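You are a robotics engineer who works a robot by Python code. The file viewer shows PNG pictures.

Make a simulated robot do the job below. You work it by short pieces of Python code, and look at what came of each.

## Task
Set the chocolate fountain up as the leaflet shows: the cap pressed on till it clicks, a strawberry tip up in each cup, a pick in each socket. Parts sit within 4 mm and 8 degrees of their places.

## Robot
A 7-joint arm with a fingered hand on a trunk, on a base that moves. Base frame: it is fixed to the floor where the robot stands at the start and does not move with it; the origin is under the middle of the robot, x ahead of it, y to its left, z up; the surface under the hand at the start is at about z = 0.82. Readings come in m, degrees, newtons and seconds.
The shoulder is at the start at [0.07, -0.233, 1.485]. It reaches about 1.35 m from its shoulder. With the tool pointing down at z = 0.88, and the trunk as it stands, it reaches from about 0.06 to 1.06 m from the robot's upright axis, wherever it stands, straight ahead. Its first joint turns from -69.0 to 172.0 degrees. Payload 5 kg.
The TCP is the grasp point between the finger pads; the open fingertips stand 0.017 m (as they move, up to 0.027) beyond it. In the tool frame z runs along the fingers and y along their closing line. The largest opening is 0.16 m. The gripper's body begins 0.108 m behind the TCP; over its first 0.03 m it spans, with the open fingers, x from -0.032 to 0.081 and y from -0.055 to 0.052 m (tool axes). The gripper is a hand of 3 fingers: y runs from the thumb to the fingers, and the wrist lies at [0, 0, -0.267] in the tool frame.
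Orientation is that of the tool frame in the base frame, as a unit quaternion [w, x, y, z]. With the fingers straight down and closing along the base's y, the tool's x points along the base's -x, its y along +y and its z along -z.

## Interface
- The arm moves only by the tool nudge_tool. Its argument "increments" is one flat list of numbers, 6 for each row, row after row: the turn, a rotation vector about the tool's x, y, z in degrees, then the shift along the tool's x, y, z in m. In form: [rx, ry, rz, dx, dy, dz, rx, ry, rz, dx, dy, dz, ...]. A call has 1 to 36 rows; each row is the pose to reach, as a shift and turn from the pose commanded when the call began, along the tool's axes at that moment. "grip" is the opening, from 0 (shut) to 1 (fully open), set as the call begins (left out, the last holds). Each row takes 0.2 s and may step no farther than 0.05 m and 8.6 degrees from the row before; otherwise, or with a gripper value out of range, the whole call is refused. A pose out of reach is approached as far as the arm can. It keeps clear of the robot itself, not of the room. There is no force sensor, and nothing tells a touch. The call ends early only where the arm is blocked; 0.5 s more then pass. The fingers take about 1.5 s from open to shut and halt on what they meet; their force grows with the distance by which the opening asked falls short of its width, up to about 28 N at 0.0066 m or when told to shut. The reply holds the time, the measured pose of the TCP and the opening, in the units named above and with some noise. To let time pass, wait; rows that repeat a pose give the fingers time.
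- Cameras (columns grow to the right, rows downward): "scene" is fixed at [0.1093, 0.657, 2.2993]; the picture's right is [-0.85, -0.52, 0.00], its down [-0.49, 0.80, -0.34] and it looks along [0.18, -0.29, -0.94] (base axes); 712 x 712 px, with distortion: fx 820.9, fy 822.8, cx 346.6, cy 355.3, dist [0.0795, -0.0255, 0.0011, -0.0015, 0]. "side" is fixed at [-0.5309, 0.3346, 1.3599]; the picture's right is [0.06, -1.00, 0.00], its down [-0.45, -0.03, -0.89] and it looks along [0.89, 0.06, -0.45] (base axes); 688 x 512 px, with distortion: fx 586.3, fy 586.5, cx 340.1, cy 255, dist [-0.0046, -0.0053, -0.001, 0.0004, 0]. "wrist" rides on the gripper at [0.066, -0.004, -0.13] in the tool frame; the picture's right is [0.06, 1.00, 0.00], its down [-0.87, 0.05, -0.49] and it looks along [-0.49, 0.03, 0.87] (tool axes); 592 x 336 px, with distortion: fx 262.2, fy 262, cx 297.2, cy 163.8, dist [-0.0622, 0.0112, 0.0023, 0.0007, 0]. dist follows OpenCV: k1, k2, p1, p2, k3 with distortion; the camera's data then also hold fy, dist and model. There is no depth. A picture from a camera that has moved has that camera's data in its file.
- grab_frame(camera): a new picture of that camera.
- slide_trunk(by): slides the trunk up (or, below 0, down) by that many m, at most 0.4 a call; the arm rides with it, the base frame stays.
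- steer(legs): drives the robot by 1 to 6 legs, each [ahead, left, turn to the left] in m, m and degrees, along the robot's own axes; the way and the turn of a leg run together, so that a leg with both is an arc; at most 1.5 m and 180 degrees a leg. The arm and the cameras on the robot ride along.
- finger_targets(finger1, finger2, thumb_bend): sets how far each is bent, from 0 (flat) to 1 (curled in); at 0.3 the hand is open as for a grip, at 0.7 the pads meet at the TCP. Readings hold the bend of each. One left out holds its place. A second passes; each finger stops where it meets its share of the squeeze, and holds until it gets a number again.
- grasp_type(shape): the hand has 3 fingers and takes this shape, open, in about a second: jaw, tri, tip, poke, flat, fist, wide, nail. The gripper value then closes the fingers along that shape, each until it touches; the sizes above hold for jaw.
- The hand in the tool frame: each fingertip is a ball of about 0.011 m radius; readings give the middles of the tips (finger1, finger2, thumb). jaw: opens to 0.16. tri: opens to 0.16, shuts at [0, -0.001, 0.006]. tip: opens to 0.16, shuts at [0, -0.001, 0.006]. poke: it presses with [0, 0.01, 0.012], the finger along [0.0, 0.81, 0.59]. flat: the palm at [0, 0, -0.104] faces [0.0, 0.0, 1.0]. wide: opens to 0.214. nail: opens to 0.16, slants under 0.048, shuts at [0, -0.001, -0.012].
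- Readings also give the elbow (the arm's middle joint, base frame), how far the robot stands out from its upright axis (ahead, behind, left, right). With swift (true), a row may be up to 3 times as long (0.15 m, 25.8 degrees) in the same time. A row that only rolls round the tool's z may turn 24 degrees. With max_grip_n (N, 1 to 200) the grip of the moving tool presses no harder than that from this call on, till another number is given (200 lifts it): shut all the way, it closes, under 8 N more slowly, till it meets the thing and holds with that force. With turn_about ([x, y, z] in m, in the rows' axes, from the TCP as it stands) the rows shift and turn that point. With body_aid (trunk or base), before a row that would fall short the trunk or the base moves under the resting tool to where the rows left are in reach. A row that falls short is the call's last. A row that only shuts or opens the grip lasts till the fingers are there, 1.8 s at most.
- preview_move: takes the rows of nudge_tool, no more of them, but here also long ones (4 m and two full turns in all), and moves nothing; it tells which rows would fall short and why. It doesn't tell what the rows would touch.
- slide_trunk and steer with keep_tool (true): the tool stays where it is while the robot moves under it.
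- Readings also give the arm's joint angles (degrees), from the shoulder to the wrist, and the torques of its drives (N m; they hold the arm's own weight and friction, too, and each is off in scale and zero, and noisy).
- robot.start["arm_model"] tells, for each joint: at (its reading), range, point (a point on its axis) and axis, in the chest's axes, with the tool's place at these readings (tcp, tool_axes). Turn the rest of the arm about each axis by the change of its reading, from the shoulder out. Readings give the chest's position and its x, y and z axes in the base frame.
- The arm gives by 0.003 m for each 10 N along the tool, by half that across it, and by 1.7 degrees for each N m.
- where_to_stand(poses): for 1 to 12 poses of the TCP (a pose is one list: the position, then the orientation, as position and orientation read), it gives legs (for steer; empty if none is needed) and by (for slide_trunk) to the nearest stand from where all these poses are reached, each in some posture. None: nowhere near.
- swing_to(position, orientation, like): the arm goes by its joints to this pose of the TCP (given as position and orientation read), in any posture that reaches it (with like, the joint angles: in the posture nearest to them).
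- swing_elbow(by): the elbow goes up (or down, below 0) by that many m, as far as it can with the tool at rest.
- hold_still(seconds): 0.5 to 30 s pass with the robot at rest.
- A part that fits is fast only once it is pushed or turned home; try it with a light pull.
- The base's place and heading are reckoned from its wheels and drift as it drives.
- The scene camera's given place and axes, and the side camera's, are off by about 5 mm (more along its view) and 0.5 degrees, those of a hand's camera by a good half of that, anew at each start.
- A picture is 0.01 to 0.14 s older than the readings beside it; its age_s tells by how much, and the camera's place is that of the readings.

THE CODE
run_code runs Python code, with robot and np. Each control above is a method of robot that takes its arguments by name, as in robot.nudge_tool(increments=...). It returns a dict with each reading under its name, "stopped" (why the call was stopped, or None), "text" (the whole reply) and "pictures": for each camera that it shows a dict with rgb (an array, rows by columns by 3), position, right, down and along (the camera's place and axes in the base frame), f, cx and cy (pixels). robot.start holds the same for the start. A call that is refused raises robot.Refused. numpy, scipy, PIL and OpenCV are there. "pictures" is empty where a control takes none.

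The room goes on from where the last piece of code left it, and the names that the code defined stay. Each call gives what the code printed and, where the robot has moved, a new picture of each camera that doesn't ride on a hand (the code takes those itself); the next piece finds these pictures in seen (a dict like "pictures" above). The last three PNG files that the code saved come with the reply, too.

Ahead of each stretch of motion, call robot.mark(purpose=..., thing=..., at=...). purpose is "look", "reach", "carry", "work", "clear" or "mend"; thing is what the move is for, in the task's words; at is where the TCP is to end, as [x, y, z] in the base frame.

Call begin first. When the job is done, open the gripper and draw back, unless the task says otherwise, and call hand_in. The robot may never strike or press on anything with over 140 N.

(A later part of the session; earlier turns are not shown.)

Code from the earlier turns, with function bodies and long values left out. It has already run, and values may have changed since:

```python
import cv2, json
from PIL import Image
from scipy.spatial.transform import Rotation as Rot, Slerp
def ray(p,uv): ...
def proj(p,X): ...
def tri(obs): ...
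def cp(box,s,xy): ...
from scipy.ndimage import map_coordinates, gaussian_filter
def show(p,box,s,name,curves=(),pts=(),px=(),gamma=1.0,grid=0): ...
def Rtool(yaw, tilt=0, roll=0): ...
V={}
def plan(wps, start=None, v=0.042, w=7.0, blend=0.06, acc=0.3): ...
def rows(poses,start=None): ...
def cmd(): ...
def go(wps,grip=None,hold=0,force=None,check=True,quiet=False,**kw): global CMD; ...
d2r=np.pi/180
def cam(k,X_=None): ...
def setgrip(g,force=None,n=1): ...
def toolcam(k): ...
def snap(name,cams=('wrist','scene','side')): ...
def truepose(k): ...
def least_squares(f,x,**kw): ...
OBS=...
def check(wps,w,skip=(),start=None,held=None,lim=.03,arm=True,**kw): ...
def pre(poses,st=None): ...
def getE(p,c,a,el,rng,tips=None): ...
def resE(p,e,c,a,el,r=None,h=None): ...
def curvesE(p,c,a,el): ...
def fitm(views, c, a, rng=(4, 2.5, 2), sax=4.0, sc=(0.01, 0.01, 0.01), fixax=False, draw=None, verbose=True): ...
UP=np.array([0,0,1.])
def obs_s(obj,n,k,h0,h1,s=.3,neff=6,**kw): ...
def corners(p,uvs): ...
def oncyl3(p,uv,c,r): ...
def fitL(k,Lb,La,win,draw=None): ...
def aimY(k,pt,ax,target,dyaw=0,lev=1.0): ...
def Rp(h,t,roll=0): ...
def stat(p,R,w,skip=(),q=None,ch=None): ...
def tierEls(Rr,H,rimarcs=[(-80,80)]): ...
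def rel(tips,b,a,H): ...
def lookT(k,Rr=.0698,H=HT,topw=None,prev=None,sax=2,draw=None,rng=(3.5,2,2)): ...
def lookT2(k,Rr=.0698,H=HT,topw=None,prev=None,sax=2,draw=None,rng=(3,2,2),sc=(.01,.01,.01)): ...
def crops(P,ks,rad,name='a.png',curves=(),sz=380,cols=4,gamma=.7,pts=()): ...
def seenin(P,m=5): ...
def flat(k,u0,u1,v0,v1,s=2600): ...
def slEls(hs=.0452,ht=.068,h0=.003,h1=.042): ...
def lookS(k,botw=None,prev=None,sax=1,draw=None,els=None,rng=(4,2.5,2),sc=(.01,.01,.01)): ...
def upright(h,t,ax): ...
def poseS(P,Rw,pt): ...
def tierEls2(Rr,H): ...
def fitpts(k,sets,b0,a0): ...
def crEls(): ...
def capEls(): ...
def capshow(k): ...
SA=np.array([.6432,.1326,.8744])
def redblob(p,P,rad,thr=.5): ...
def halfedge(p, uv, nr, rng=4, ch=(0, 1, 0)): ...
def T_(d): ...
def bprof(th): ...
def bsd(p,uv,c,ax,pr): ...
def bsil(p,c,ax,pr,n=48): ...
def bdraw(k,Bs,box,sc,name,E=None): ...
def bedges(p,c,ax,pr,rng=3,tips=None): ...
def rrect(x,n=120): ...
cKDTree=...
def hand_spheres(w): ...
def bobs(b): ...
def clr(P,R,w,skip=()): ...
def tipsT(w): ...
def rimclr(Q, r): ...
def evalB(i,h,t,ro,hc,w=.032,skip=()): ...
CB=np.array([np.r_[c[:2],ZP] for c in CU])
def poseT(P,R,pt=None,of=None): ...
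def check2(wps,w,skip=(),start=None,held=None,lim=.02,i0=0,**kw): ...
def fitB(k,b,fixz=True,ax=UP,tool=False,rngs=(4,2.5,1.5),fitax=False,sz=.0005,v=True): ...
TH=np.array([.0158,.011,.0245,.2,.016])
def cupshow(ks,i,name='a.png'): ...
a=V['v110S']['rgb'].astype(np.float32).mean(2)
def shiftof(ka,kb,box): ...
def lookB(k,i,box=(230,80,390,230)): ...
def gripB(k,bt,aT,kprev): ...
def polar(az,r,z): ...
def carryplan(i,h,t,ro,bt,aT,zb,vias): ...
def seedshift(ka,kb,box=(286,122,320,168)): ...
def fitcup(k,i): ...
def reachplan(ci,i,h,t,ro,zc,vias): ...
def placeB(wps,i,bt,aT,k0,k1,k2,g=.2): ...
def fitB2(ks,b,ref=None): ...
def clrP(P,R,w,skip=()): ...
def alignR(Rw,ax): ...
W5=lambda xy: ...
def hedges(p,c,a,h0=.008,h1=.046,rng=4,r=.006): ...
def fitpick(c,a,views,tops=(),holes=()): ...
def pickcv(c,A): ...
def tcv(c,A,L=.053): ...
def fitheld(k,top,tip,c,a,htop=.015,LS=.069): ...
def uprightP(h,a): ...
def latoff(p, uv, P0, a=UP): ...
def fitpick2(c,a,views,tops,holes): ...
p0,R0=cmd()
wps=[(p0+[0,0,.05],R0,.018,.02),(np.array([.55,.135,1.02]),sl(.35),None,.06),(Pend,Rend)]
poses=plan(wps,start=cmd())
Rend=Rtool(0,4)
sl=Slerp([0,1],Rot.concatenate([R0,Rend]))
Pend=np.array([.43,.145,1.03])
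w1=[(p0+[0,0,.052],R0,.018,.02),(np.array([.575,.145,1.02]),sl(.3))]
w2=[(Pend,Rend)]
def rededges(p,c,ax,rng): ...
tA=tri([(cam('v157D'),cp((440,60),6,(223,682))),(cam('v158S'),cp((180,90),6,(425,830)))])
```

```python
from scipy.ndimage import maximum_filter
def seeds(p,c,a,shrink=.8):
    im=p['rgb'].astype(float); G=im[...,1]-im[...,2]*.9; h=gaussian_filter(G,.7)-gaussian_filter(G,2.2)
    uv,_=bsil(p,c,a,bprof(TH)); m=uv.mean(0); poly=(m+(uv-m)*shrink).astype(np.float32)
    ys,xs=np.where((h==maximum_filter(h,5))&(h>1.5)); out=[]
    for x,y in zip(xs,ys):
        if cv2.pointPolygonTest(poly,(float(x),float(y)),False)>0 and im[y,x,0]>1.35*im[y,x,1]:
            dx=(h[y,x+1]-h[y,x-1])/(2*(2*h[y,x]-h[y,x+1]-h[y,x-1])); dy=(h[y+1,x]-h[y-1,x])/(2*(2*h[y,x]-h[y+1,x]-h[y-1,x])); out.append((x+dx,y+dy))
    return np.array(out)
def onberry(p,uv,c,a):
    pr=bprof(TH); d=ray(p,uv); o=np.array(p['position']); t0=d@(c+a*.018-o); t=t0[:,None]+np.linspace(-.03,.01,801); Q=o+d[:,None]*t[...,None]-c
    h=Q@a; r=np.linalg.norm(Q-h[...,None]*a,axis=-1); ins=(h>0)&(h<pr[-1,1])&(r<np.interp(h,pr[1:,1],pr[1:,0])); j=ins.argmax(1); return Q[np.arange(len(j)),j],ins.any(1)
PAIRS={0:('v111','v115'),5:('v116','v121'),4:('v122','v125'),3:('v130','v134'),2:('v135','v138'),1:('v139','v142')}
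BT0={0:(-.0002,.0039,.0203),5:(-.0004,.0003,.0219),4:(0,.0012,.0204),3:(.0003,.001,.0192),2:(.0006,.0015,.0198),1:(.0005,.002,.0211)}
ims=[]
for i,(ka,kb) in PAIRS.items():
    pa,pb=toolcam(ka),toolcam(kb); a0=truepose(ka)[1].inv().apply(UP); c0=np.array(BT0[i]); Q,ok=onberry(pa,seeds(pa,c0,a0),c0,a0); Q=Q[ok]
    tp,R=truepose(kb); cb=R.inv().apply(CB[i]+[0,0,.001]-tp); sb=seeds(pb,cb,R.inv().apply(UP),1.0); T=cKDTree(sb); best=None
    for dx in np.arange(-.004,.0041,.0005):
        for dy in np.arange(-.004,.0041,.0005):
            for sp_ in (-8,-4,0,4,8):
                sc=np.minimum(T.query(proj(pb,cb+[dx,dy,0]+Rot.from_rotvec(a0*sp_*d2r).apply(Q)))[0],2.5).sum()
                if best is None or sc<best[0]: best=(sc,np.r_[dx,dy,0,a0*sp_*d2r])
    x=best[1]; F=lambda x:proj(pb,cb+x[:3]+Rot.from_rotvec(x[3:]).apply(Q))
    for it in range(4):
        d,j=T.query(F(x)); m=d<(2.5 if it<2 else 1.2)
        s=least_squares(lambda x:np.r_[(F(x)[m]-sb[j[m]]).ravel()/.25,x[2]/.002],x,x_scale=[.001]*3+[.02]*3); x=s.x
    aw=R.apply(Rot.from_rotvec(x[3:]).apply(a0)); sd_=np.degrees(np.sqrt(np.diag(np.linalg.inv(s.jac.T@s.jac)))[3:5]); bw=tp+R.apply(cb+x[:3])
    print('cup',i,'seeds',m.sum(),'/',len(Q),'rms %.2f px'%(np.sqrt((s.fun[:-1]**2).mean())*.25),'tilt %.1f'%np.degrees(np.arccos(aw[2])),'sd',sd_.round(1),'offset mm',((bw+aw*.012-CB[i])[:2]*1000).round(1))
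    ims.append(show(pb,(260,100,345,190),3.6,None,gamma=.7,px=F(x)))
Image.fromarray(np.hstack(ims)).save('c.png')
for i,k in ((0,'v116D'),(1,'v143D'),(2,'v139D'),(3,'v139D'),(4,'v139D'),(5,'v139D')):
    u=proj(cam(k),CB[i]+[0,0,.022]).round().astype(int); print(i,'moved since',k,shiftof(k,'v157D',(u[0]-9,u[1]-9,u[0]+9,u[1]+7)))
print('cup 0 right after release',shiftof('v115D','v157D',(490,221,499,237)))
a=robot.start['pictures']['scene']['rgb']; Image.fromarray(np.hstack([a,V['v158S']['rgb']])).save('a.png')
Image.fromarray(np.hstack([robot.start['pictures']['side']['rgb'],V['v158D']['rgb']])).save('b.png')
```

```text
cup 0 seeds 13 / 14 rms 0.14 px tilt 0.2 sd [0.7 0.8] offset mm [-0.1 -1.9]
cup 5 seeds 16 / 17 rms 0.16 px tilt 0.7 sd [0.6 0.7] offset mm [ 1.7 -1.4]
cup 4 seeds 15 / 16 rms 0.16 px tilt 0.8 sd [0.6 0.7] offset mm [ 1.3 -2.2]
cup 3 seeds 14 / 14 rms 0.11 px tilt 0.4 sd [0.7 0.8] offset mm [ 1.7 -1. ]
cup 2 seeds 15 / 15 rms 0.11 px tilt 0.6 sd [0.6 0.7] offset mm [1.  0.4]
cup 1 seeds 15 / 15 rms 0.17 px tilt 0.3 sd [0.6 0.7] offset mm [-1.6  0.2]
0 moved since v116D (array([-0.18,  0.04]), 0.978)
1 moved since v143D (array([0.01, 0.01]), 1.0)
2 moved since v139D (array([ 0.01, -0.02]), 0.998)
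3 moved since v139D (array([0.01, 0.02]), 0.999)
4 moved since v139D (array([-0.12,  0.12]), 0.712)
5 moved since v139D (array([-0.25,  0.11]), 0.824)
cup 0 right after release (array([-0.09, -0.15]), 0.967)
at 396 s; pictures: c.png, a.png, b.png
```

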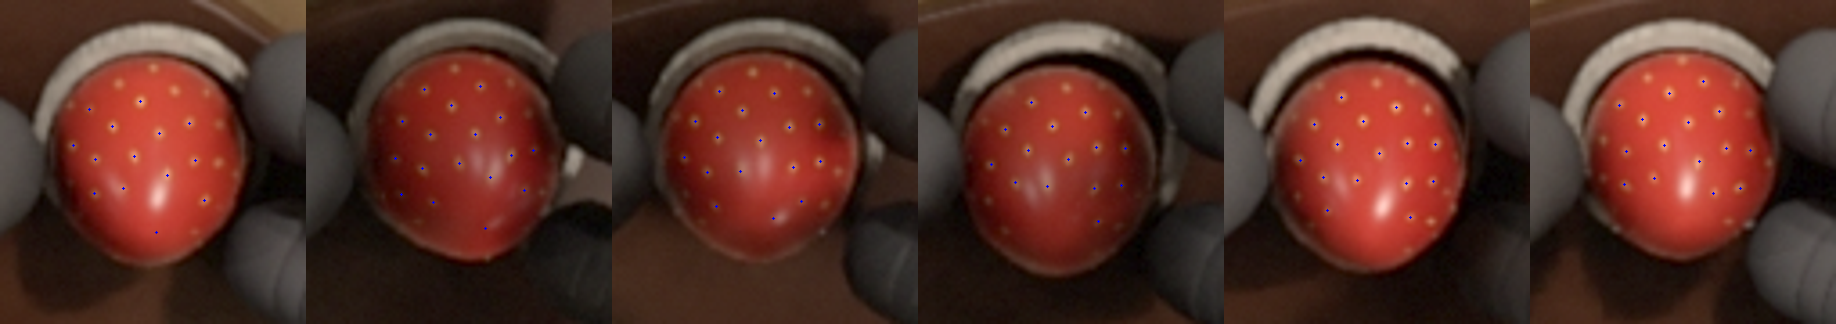

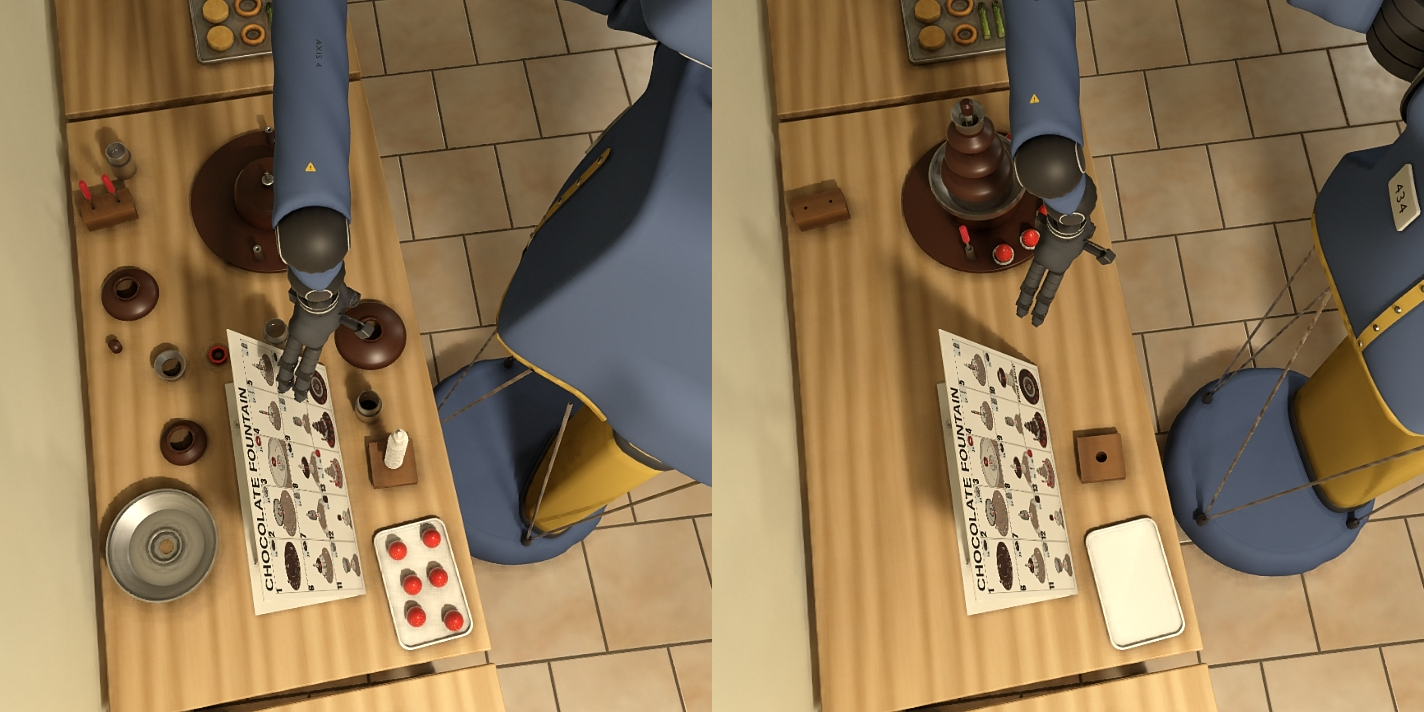

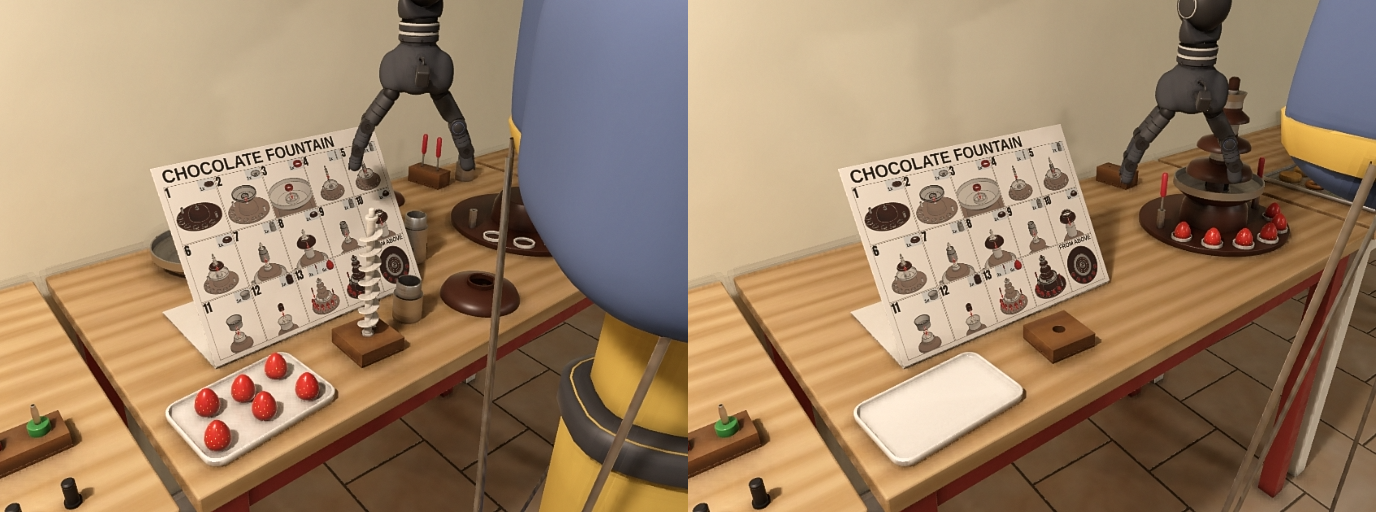

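Request:
hand_in()

```text
Handed in.
```

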